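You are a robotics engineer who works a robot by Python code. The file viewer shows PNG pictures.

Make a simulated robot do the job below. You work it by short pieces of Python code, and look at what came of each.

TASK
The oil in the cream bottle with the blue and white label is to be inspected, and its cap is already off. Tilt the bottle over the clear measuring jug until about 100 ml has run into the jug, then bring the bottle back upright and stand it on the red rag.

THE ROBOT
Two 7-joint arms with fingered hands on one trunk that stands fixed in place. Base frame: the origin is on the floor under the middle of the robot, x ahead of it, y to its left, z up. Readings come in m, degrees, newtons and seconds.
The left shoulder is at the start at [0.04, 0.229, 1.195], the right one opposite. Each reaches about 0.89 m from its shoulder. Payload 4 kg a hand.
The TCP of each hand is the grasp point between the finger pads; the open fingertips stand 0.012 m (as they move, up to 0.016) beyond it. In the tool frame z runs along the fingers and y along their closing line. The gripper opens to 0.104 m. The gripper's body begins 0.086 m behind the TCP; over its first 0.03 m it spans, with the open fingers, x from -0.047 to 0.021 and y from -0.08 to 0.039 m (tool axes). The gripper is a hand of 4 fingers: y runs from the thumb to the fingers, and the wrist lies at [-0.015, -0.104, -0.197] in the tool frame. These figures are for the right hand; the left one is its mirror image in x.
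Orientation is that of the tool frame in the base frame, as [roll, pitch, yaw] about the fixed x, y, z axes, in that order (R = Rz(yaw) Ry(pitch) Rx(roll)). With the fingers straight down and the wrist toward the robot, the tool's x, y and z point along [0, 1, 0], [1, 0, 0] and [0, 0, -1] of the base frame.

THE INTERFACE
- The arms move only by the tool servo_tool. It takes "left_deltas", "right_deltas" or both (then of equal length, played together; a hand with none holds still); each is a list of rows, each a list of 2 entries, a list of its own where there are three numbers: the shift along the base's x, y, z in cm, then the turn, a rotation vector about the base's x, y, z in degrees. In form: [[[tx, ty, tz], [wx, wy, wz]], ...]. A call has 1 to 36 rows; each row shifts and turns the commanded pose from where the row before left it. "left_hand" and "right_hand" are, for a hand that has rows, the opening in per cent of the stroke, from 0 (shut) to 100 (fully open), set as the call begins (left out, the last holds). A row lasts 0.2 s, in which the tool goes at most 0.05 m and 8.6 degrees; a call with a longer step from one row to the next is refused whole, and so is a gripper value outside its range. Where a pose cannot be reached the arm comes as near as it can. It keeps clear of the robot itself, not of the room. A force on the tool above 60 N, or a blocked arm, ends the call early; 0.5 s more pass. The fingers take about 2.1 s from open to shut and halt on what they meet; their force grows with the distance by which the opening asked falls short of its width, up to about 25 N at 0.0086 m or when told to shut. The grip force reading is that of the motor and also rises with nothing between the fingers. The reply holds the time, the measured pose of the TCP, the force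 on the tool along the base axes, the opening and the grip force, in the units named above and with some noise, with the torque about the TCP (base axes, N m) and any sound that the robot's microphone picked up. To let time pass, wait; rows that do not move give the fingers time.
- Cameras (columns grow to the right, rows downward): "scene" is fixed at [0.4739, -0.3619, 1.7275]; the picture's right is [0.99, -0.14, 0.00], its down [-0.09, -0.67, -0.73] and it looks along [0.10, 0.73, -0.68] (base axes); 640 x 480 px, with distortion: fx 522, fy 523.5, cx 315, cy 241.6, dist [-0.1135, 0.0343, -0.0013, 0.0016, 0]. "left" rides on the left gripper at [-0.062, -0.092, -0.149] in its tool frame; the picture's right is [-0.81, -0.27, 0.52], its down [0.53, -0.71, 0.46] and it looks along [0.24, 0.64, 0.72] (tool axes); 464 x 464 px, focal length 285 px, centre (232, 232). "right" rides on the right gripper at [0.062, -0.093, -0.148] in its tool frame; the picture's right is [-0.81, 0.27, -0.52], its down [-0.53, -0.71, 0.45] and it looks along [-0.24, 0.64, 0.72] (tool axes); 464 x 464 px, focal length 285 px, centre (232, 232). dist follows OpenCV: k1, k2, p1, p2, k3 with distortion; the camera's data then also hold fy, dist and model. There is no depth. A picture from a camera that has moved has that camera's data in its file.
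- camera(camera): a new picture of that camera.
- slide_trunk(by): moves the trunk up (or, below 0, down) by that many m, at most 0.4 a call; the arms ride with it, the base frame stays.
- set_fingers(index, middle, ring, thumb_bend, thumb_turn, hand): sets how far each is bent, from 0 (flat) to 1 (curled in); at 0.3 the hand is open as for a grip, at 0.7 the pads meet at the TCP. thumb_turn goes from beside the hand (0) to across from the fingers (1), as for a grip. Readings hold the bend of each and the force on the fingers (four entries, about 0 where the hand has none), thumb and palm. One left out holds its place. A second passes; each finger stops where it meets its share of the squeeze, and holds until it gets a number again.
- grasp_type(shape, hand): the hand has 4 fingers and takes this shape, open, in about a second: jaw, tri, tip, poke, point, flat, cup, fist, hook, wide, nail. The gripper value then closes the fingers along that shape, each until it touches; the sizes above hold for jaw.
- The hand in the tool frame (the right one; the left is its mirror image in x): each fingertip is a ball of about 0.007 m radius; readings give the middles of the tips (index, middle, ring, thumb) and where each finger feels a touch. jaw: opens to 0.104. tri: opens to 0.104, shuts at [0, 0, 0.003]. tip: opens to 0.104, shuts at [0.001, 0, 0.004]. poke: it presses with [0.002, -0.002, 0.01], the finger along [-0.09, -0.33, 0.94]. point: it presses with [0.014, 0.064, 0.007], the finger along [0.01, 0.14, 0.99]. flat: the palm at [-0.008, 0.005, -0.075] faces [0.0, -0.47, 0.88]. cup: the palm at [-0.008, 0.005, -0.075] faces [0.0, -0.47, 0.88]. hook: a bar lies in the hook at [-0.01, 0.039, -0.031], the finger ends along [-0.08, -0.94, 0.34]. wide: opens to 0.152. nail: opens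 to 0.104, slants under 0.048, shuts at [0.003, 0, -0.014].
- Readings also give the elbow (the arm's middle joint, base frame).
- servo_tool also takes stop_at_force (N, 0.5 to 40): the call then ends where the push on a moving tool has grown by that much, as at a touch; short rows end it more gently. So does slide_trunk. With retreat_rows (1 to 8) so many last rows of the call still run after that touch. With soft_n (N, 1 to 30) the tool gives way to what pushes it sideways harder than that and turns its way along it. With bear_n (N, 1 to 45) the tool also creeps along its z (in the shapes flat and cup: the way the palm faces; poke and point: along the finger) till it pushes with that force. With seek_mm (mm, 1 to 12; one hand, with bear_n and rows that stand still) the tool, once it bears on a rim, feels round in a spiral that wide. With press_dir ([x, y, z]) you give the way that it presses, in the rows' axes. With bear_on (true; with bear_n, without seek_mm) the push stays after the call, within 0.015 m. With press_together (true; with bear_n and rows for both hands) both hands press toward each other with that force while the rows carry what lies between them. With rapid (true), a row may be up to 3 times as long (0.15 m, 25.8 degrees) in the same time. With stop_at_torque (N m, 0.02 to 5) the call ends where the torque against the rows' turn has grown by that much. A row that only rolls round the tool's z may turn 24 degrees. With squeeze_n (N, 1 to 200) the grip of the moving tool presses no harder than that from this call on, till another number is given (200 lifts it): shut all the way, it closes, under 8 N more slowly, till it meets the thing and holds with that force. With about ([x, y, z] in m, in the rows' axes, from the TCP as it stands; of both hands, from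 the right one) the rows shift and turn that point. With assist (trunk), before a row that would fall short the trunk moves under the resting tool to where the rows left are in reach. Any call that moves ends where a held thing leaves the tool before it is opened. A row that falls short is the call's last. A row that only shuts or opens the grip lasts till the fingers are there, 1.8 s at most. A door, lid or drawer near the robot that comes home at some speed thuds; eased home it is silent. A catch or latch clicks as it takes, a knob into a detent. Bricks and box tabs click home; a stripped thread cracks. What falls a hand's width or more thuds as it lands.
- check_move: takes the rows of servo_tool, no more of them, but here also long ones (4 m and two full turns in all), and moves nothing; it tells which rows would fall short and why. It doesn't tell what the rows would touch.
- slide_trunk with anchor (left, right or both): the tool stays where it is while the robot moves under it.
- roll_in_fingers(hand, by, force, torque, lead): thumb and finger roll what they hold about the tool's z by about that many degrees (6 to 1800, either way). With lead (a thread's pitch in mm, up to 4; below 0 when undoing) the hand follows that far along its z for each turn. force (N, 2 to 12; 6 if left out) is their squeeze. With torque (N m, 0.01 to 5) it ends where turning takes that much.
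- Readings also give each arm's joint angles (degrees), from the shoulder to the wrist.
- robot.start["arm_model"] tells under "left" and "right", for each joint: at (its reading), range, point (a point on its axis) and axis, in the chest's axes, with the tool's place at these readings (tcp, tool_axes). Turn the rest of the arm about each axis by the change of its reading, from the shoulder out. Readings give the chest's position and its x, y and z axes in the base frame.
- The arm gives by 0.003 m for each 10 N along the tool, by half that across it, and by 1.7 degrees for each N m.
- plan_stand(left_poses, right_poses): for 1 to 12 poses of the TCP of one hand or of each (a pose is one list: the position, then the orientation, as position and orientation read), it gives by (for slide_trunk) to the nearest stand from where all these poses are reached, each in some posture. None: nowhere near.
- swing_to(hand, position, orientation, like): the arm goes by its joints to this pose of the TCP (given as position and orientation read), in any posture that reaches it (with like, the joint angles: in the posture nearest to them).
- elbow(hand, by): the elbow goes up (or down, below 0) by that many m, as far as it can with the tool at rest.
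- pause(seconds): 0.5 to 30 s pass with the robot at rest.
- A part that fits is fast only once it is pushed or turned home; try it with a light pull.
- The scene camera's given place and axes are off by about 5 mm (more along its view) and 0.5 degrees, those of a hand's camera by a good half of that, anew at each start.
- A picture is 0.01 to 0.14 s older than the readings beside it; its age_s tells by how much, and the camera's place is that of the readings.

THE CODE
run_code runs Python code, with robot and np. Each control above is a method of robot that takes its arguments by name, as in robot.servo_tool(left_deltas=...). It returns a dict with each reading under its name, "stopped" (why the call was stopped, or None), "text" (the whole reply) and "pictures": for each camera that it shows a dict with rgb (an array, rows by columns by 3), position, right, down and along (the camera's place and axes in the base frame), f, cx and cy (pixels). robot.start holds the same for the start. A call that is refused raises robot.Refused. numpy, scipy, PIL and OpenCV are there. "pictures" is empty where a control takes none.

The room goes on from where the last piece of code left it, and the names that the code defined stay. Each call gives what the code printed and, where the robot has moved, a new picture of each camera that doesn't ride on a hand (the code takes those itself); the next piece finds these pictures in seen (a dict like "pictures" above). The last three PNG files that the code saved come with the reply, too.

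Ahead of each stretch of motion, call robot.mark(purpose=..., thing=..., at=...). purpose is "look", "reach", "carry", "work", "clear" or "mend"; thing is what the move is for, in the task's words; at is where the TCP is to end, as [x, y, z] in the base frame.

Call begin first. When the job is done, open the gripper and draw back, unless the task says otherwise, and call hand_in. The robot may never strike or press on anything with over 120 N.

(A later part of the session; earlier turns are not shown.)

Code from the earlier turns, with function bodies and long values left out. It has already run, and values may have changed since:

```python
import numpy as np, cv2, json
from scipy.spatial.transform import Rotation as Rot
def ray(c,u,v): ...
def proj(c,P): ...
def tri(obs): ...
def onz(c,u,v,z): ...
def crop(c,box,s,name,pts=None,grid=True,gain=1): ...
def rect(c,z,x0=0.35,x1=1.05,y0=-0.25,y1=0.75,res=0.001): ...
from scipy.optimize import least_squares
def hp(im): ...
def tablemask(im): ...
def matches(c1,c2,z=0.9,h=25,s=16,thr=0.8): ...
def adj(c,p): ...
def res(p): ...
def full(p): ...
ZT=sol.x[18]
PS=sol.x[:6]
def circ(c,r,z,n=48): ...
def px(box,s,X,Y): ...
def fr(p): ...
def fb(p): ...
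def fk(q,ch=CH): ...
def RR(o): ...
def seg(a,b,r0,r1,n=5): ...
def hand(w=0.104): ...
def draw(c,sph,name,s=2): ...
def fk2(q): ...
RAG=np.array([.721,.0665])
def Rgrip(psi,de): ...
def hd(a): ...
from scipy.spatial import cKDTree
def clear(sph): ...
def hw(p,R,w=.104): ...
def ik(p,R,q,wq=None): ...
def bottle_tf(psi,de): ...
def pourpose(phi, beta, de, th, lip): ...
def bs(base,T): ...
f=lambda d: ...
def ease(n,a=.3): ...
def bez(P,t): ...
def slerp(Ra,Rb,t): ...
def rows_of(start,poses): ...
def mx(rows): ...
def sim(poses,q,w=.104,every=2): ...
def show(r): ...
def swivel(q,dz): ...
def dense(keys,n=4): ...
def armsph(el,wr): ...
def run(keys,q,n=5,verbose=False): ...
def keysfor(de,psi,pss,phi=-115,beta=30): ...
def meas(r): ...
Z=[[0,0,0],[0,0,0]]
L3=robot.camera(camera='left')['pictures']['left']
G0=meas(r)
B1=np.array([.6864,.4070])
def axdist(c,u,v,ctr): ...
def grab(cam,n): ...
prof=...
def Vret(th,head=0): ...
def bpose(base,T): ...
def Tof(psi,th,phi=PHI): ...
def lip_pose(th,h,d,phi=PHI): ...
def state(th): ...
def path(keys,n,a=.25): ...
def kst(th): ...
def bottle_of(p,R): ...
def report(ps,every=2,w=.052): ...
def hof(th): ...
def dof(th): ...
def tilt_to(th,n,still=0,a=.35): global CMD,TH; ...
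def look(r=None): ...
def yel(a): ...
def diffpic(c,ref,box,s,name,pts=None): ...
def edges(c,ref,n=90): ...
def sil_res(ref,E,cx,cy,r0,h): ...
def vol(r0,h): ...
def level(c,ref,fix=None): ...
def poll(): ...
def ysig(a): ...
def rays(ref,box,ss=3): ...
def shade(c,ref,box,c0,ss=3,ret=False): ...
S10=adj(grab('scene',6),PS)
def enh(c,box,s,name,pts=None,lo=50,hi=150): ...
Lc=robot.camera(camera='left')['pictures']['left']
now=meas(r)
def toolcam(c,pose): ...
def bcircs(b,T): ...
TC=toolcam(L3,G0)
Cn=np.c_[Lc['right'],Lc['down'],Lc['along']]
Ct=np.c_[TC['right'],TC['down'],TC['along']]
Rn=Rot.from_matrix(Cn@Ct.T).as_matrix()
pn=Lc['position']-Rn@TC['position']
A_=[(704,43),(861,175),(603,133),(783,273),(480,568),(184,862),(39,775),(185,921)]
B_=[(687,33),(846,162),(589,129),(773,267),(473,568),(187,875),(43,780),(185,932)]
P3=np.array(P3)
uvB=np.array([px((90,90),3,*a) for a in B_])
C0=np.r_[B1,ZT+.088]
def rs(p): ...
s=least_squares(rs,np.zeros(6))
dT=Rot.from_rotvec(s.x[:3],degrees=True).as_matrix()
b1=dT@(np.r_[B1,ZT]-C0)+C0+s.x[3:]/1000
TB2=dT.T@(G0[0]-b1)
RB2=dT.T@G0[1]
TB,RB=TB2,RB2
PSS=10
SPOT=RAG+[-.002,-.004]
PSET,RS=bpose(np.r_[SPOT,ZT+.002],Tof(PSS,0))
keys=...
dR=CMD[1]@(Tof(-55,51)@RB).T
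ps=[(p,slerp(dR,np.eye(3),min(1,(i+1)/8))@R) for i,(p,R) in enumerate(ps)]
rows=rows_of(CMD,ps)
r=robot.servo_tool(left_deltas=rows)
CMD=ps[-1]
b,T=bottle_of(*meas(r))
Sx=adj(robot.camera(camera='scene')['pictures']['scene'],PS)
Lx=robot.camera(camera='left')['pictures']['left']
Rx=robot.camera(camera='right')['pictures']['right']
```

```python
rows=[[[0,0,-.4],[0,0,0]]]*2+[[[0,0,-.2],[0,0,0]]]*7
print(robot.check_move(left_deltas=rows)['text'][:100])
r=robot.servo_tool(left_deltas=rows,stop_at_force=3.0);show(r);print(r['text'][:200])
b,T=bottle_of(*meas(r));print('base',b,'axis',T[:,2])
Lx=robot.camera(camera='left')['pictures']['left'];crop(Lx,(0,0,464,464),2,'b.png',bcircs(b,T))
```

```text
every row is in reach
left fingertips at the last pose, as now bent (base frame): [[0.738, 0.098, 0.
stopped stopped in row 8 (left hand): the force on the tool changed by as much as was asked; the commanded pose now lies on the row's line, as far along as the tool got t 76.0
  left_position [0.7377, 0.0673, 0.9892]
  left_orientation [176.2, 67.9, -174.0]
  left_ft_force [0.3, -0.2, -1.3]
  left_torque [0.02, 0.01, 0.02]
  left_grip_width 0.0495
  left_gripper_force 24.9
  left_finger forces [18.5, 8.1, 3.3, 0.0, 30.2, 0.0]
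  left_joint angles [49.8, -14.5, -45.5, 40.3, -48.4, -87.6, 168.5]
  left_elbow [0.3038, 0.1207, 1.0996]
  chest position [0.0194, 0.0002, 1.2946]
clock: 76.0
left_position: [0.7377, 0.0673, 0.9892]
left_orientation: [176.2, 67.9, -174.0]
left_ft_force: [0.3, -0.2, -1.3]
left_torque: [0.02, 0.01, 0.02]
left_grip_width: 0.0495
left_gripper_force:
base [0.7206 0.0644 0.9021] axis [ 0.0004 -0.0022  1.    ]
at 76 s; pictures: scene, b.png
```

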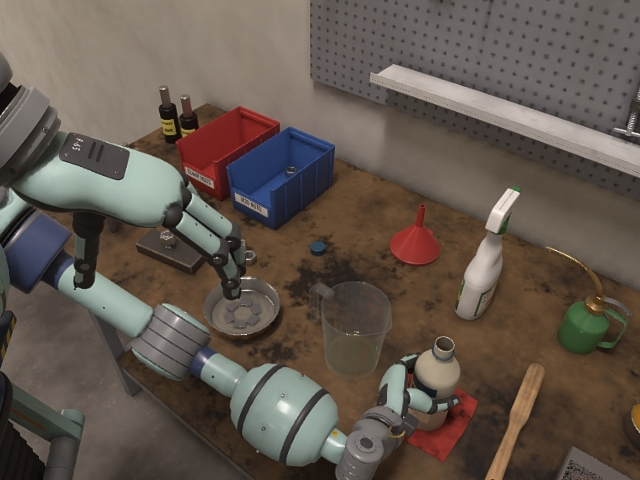

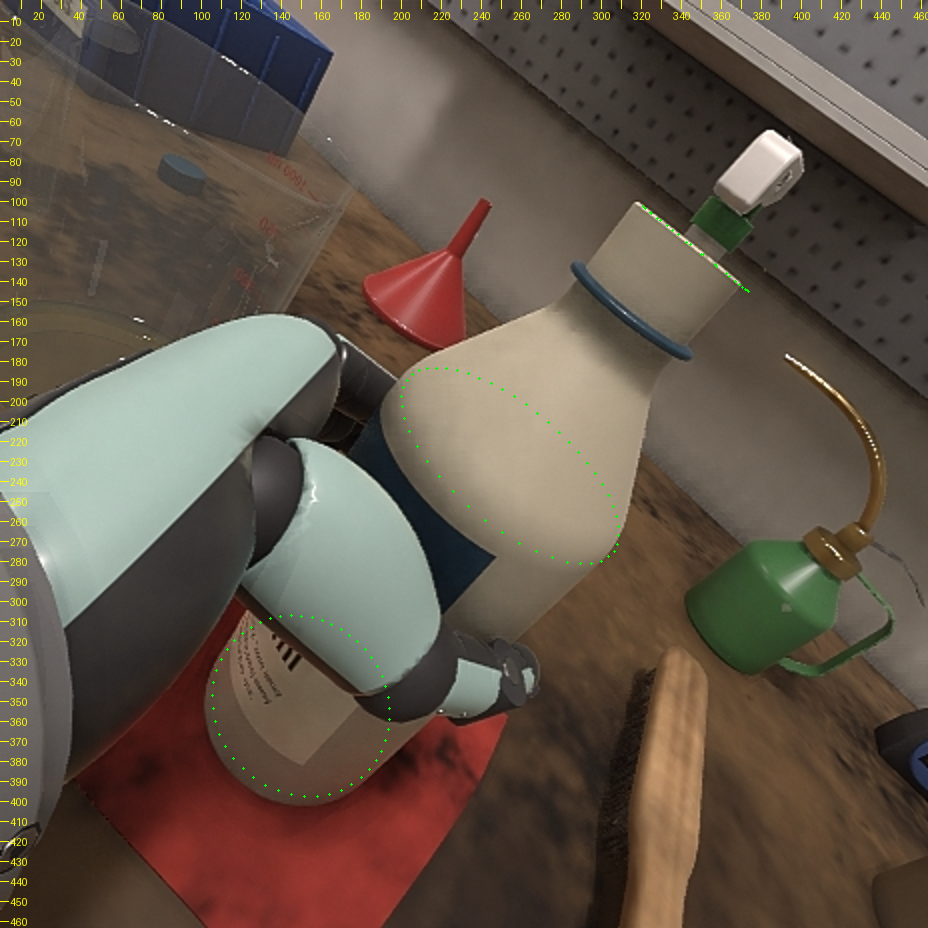

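```python
c0=meas(r);BF=b[:2].copy()
bt=cKDTree(np.vstack([circ(BF,np.interp(z,*zip(*prof)),ZT+z,60) for z in np.arange(0,.2,.004)]))
END=c0[0]-hd(14)*.125+[0,-.015,.135]
ret=[(bez([c0[0],c0[0]-hd(12)*.06+[0,0,.02],c0[0]-hd(16)*.11+[0,-.005,.05],END],s),c0[1]) for s in ease(13,.3)]
rows=rows_of(c0,ret);print(mx(rows))
for a in [c0]+ret:
    Hh=hw(*a,.094);print(np.round(a[0],3),round(1000*(bt.query(Hh[:,:3])[0]-Hh[:,3]).min()),f(clear(Hh)))
print(run([c0]+ret,np.array(r['left_joint angles']),1))
print(robot.check_move(left_deltas=rows)['text'][:100])
```

```text
(np.float64(2.0723507624147923), np.float64(0.0))
[0.738 0.067 0.989] 4 {'jug': 42, 'tab': 50, 'table': 49}
[0.734 0.067 0.99 ] 6 {'jug': 40, 'tab': 51, 'table': 51}
[0.725 0.064 0.994] 9 {'jug': 35, 'tab': 54, 'table': 54}
[0.711 0.061 1.   ] 9 {'jug': 28, 'tab': 60, 'table': 60}
[0.695 0.056 1.007] 10 {'jug': 26, 'tab': 68, 'table': 67}
[0.681 0.051 1.016] 16 {'jug': 24}
[0.667 0.046 1.026] 24 {'jug': 27}
[0.655 0.041 1.039] 33 {'jug': 31}
[0.644 0.036 1.053] 45 {'jug': 37}
[0.634 0.032 1.069] 59 {'jug': 42}
[0.626 0.028 1.088] 73 {'jug': 48}
[0.62  0.025 1.106] 83 {'jug': 57}
[0.617 0.023 1.119] 89 {'jug': 66}
[0.616 0.022 1.124] 91 {'jug': 69}
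({}, np.float64(0.0), 'q2min', -14, 'q6', -115, -88, 'q7max', 168, 'q4min', 42)
every row is in reach
left fingertips at the last pose, as now bent (base frame): [[0.617, 0.053, 1.
at 76 s; pictures: scene
```

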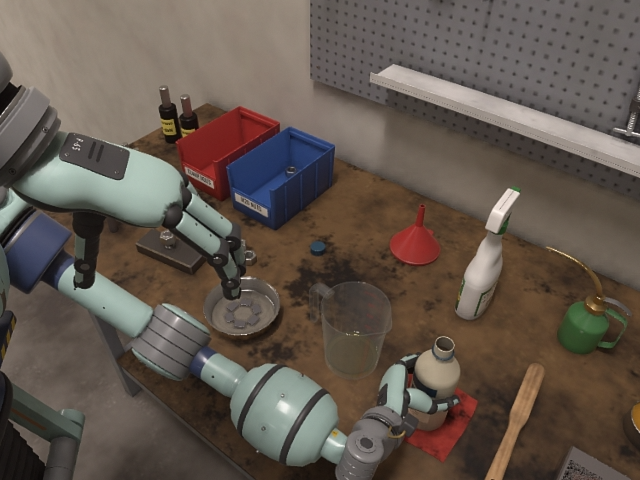

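```python
END=c0[0]-hd(14)*.12+[0,-.02,.135]
ret=[(bez([c0[0],c0[0]-hd(12)*.06+[0,0,.02],c0[0]-hd(16)*.11+[0,-.005,.05],END],s),Rot.from_euler('z',-12*max(0,(s-.55)/.45)**1.5,degrees=True).as_matrix()@c0[1]) for s in ease(13,.3)]
rows=rows_of(c0,ret)
cl=[(round(1000*(bt.query(hw(*a)[:,:3])[0]-hw(*a)[:,3]).min()),round(1000*clear(hw(*a))['jug'])) for a in ret];print(cl)
assert min(c[1] for c in cl)>=17
ck=robot.check_move(left_deltas=rows)['text'];print(ck[:60]);assert ck.startswith('every row')
robot.mark(purpose='clear',thing='cream oil bottle',at=[float(x) for x in END])
r=robot.servo_tool(left_deltas=[Z],left_hand=97);show(r)
assert r['left_grip_width']>.09
r=robot.servo_tool(left_deltas=rows);show(r)
Sx=adj(grab('scene',3),PS);P=bcircs(np.r_[BF,ZT+.001],np.eye(3));crop(Sx,(290,240,520,480),4,'a.png',P,gain=1.4)
Lx=robot.camera(camera='left')['pictures']['left'];crop(Lx,(0,0,464,464),2,'b.png',gain=1.2)
Rx=robot.camera(camera='right')['pictures']['right'];crop(Rx,(0,80,240,300),4,'c.png',gain=1.3)
```

```text
[(6, 38), (12, 33), (14, 27), (15, 24), (20, 22), (26, 26), (35, 30), (45, 34), (56, 38), (66, 43), (71, 53), (75, 62), (76, 65)]
every row is in reach
left fingertips at the last pose, as n
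stopped None t 78.0
  left_position [0.738, 0.0672, 0.9893]
  left_orientation [176.5, 67.9, -173.7]
  left_ft_force [0.0, 0.0, 0.1]
  left_torque [0.0, -0.02, 0.03]
  left_grip_width 0.1021
  left_gripper_force 0.0
  left_finger forces [0.0, 0.0, 0.0, 0.1, 0.0, 0.1]
  left_joint angles [50.0, -14.6, -45.5, 39.8, -48.3, -87.5, 168.7]
  left_elbow [0.3059, 0.122, 1.1014]
  chest position [0.0173, 0.0002, 1.2962]
stopped None t 81.6
  left_position [0.6206, 0.0183, 1.1225]
  left_orientation [176.9, 68.0, 174.7]
  left_ft_force [0.8, 0.5, 1.3]
  left_torque [0.0, 0.03, -0.01]
  left_grip_width 0.1017
  left_gripper_force 0.0
  left_finger forces [0.1, 0.0, 0.0, 0.0, 0.0, 0.0]
  left_joint angles [47.1, -1.1, -60.1, 94.4, -38.8, -114.0, 144.9]
  left_elbow [0.3014, 0.193, 1.0729]
  chest position [0.0172, 0.0002, 1.2965]
at 82 s; pictures: scene, a.png, b.png, c.png
```

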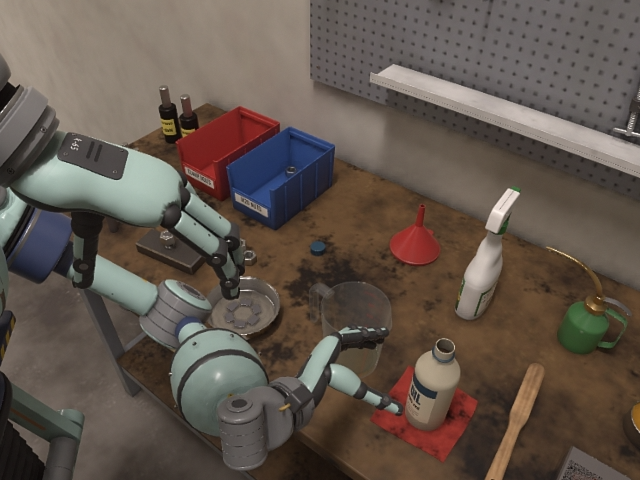

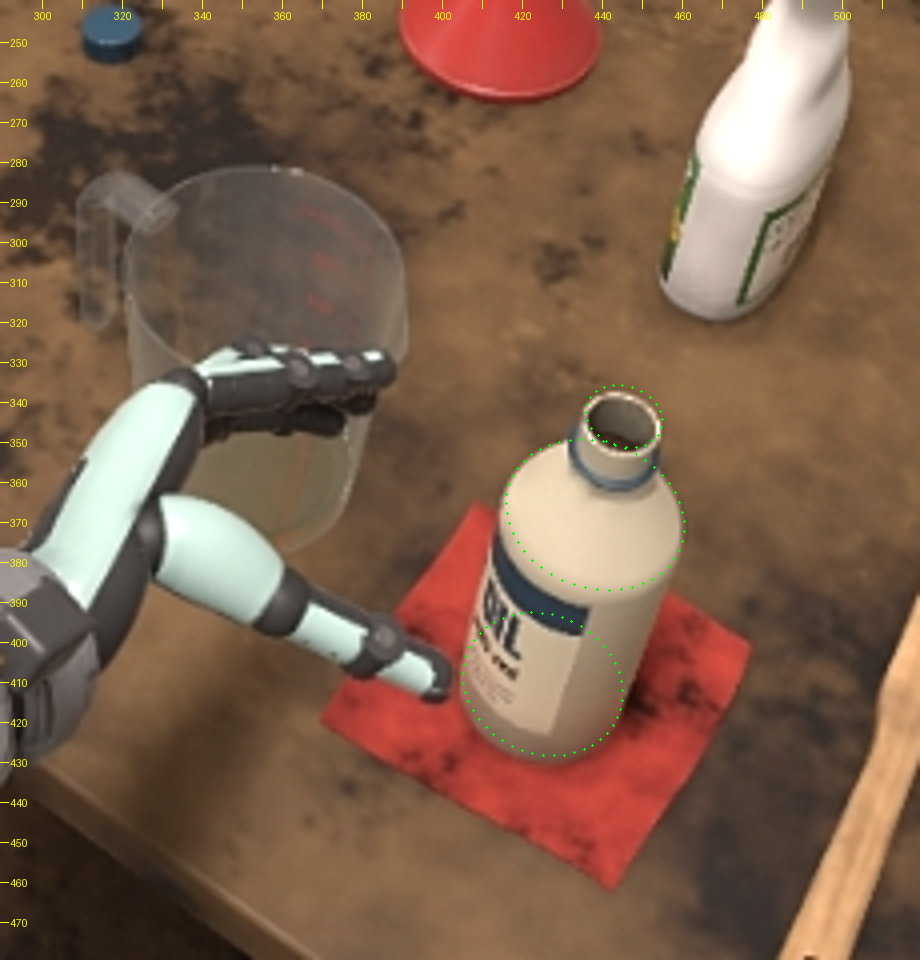

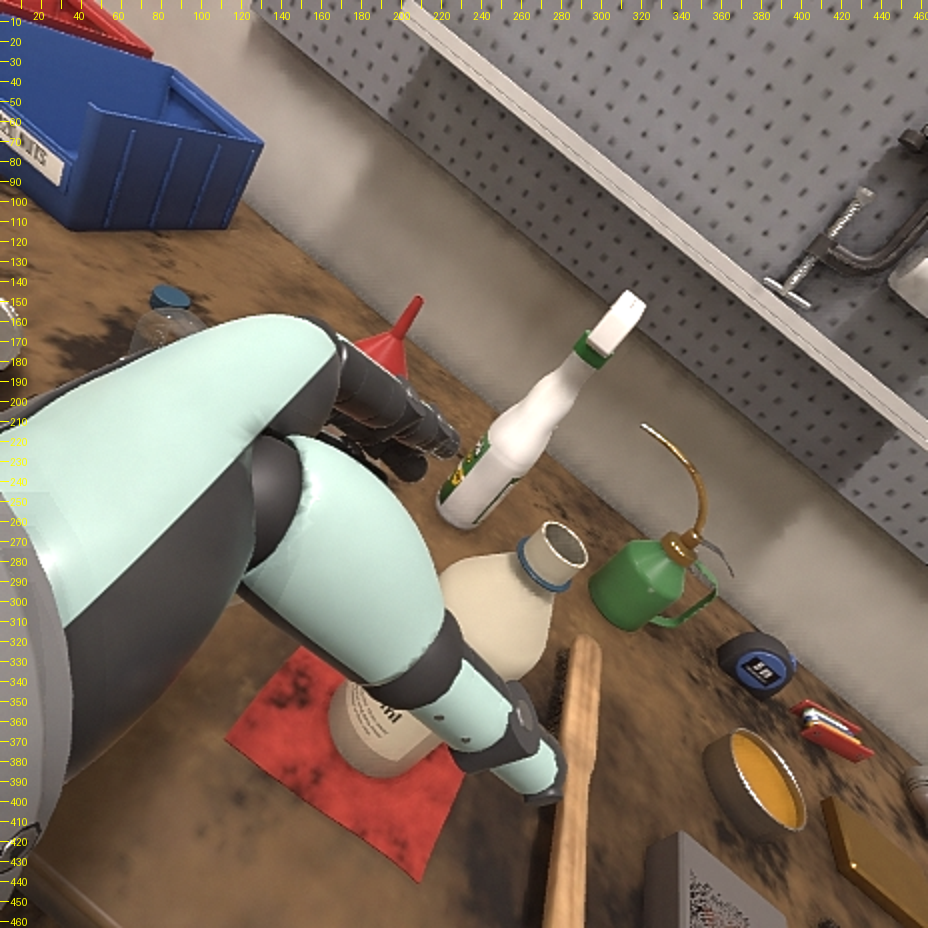

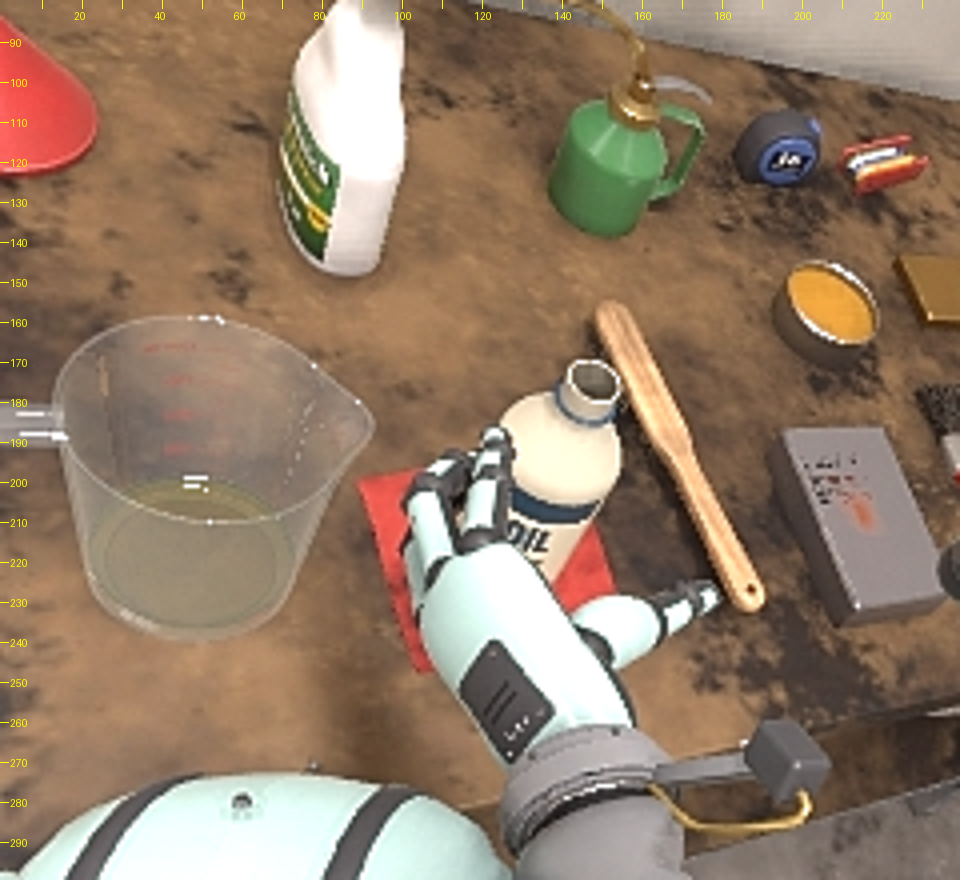

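Request:
hand_in()

```text
Handed in.
```

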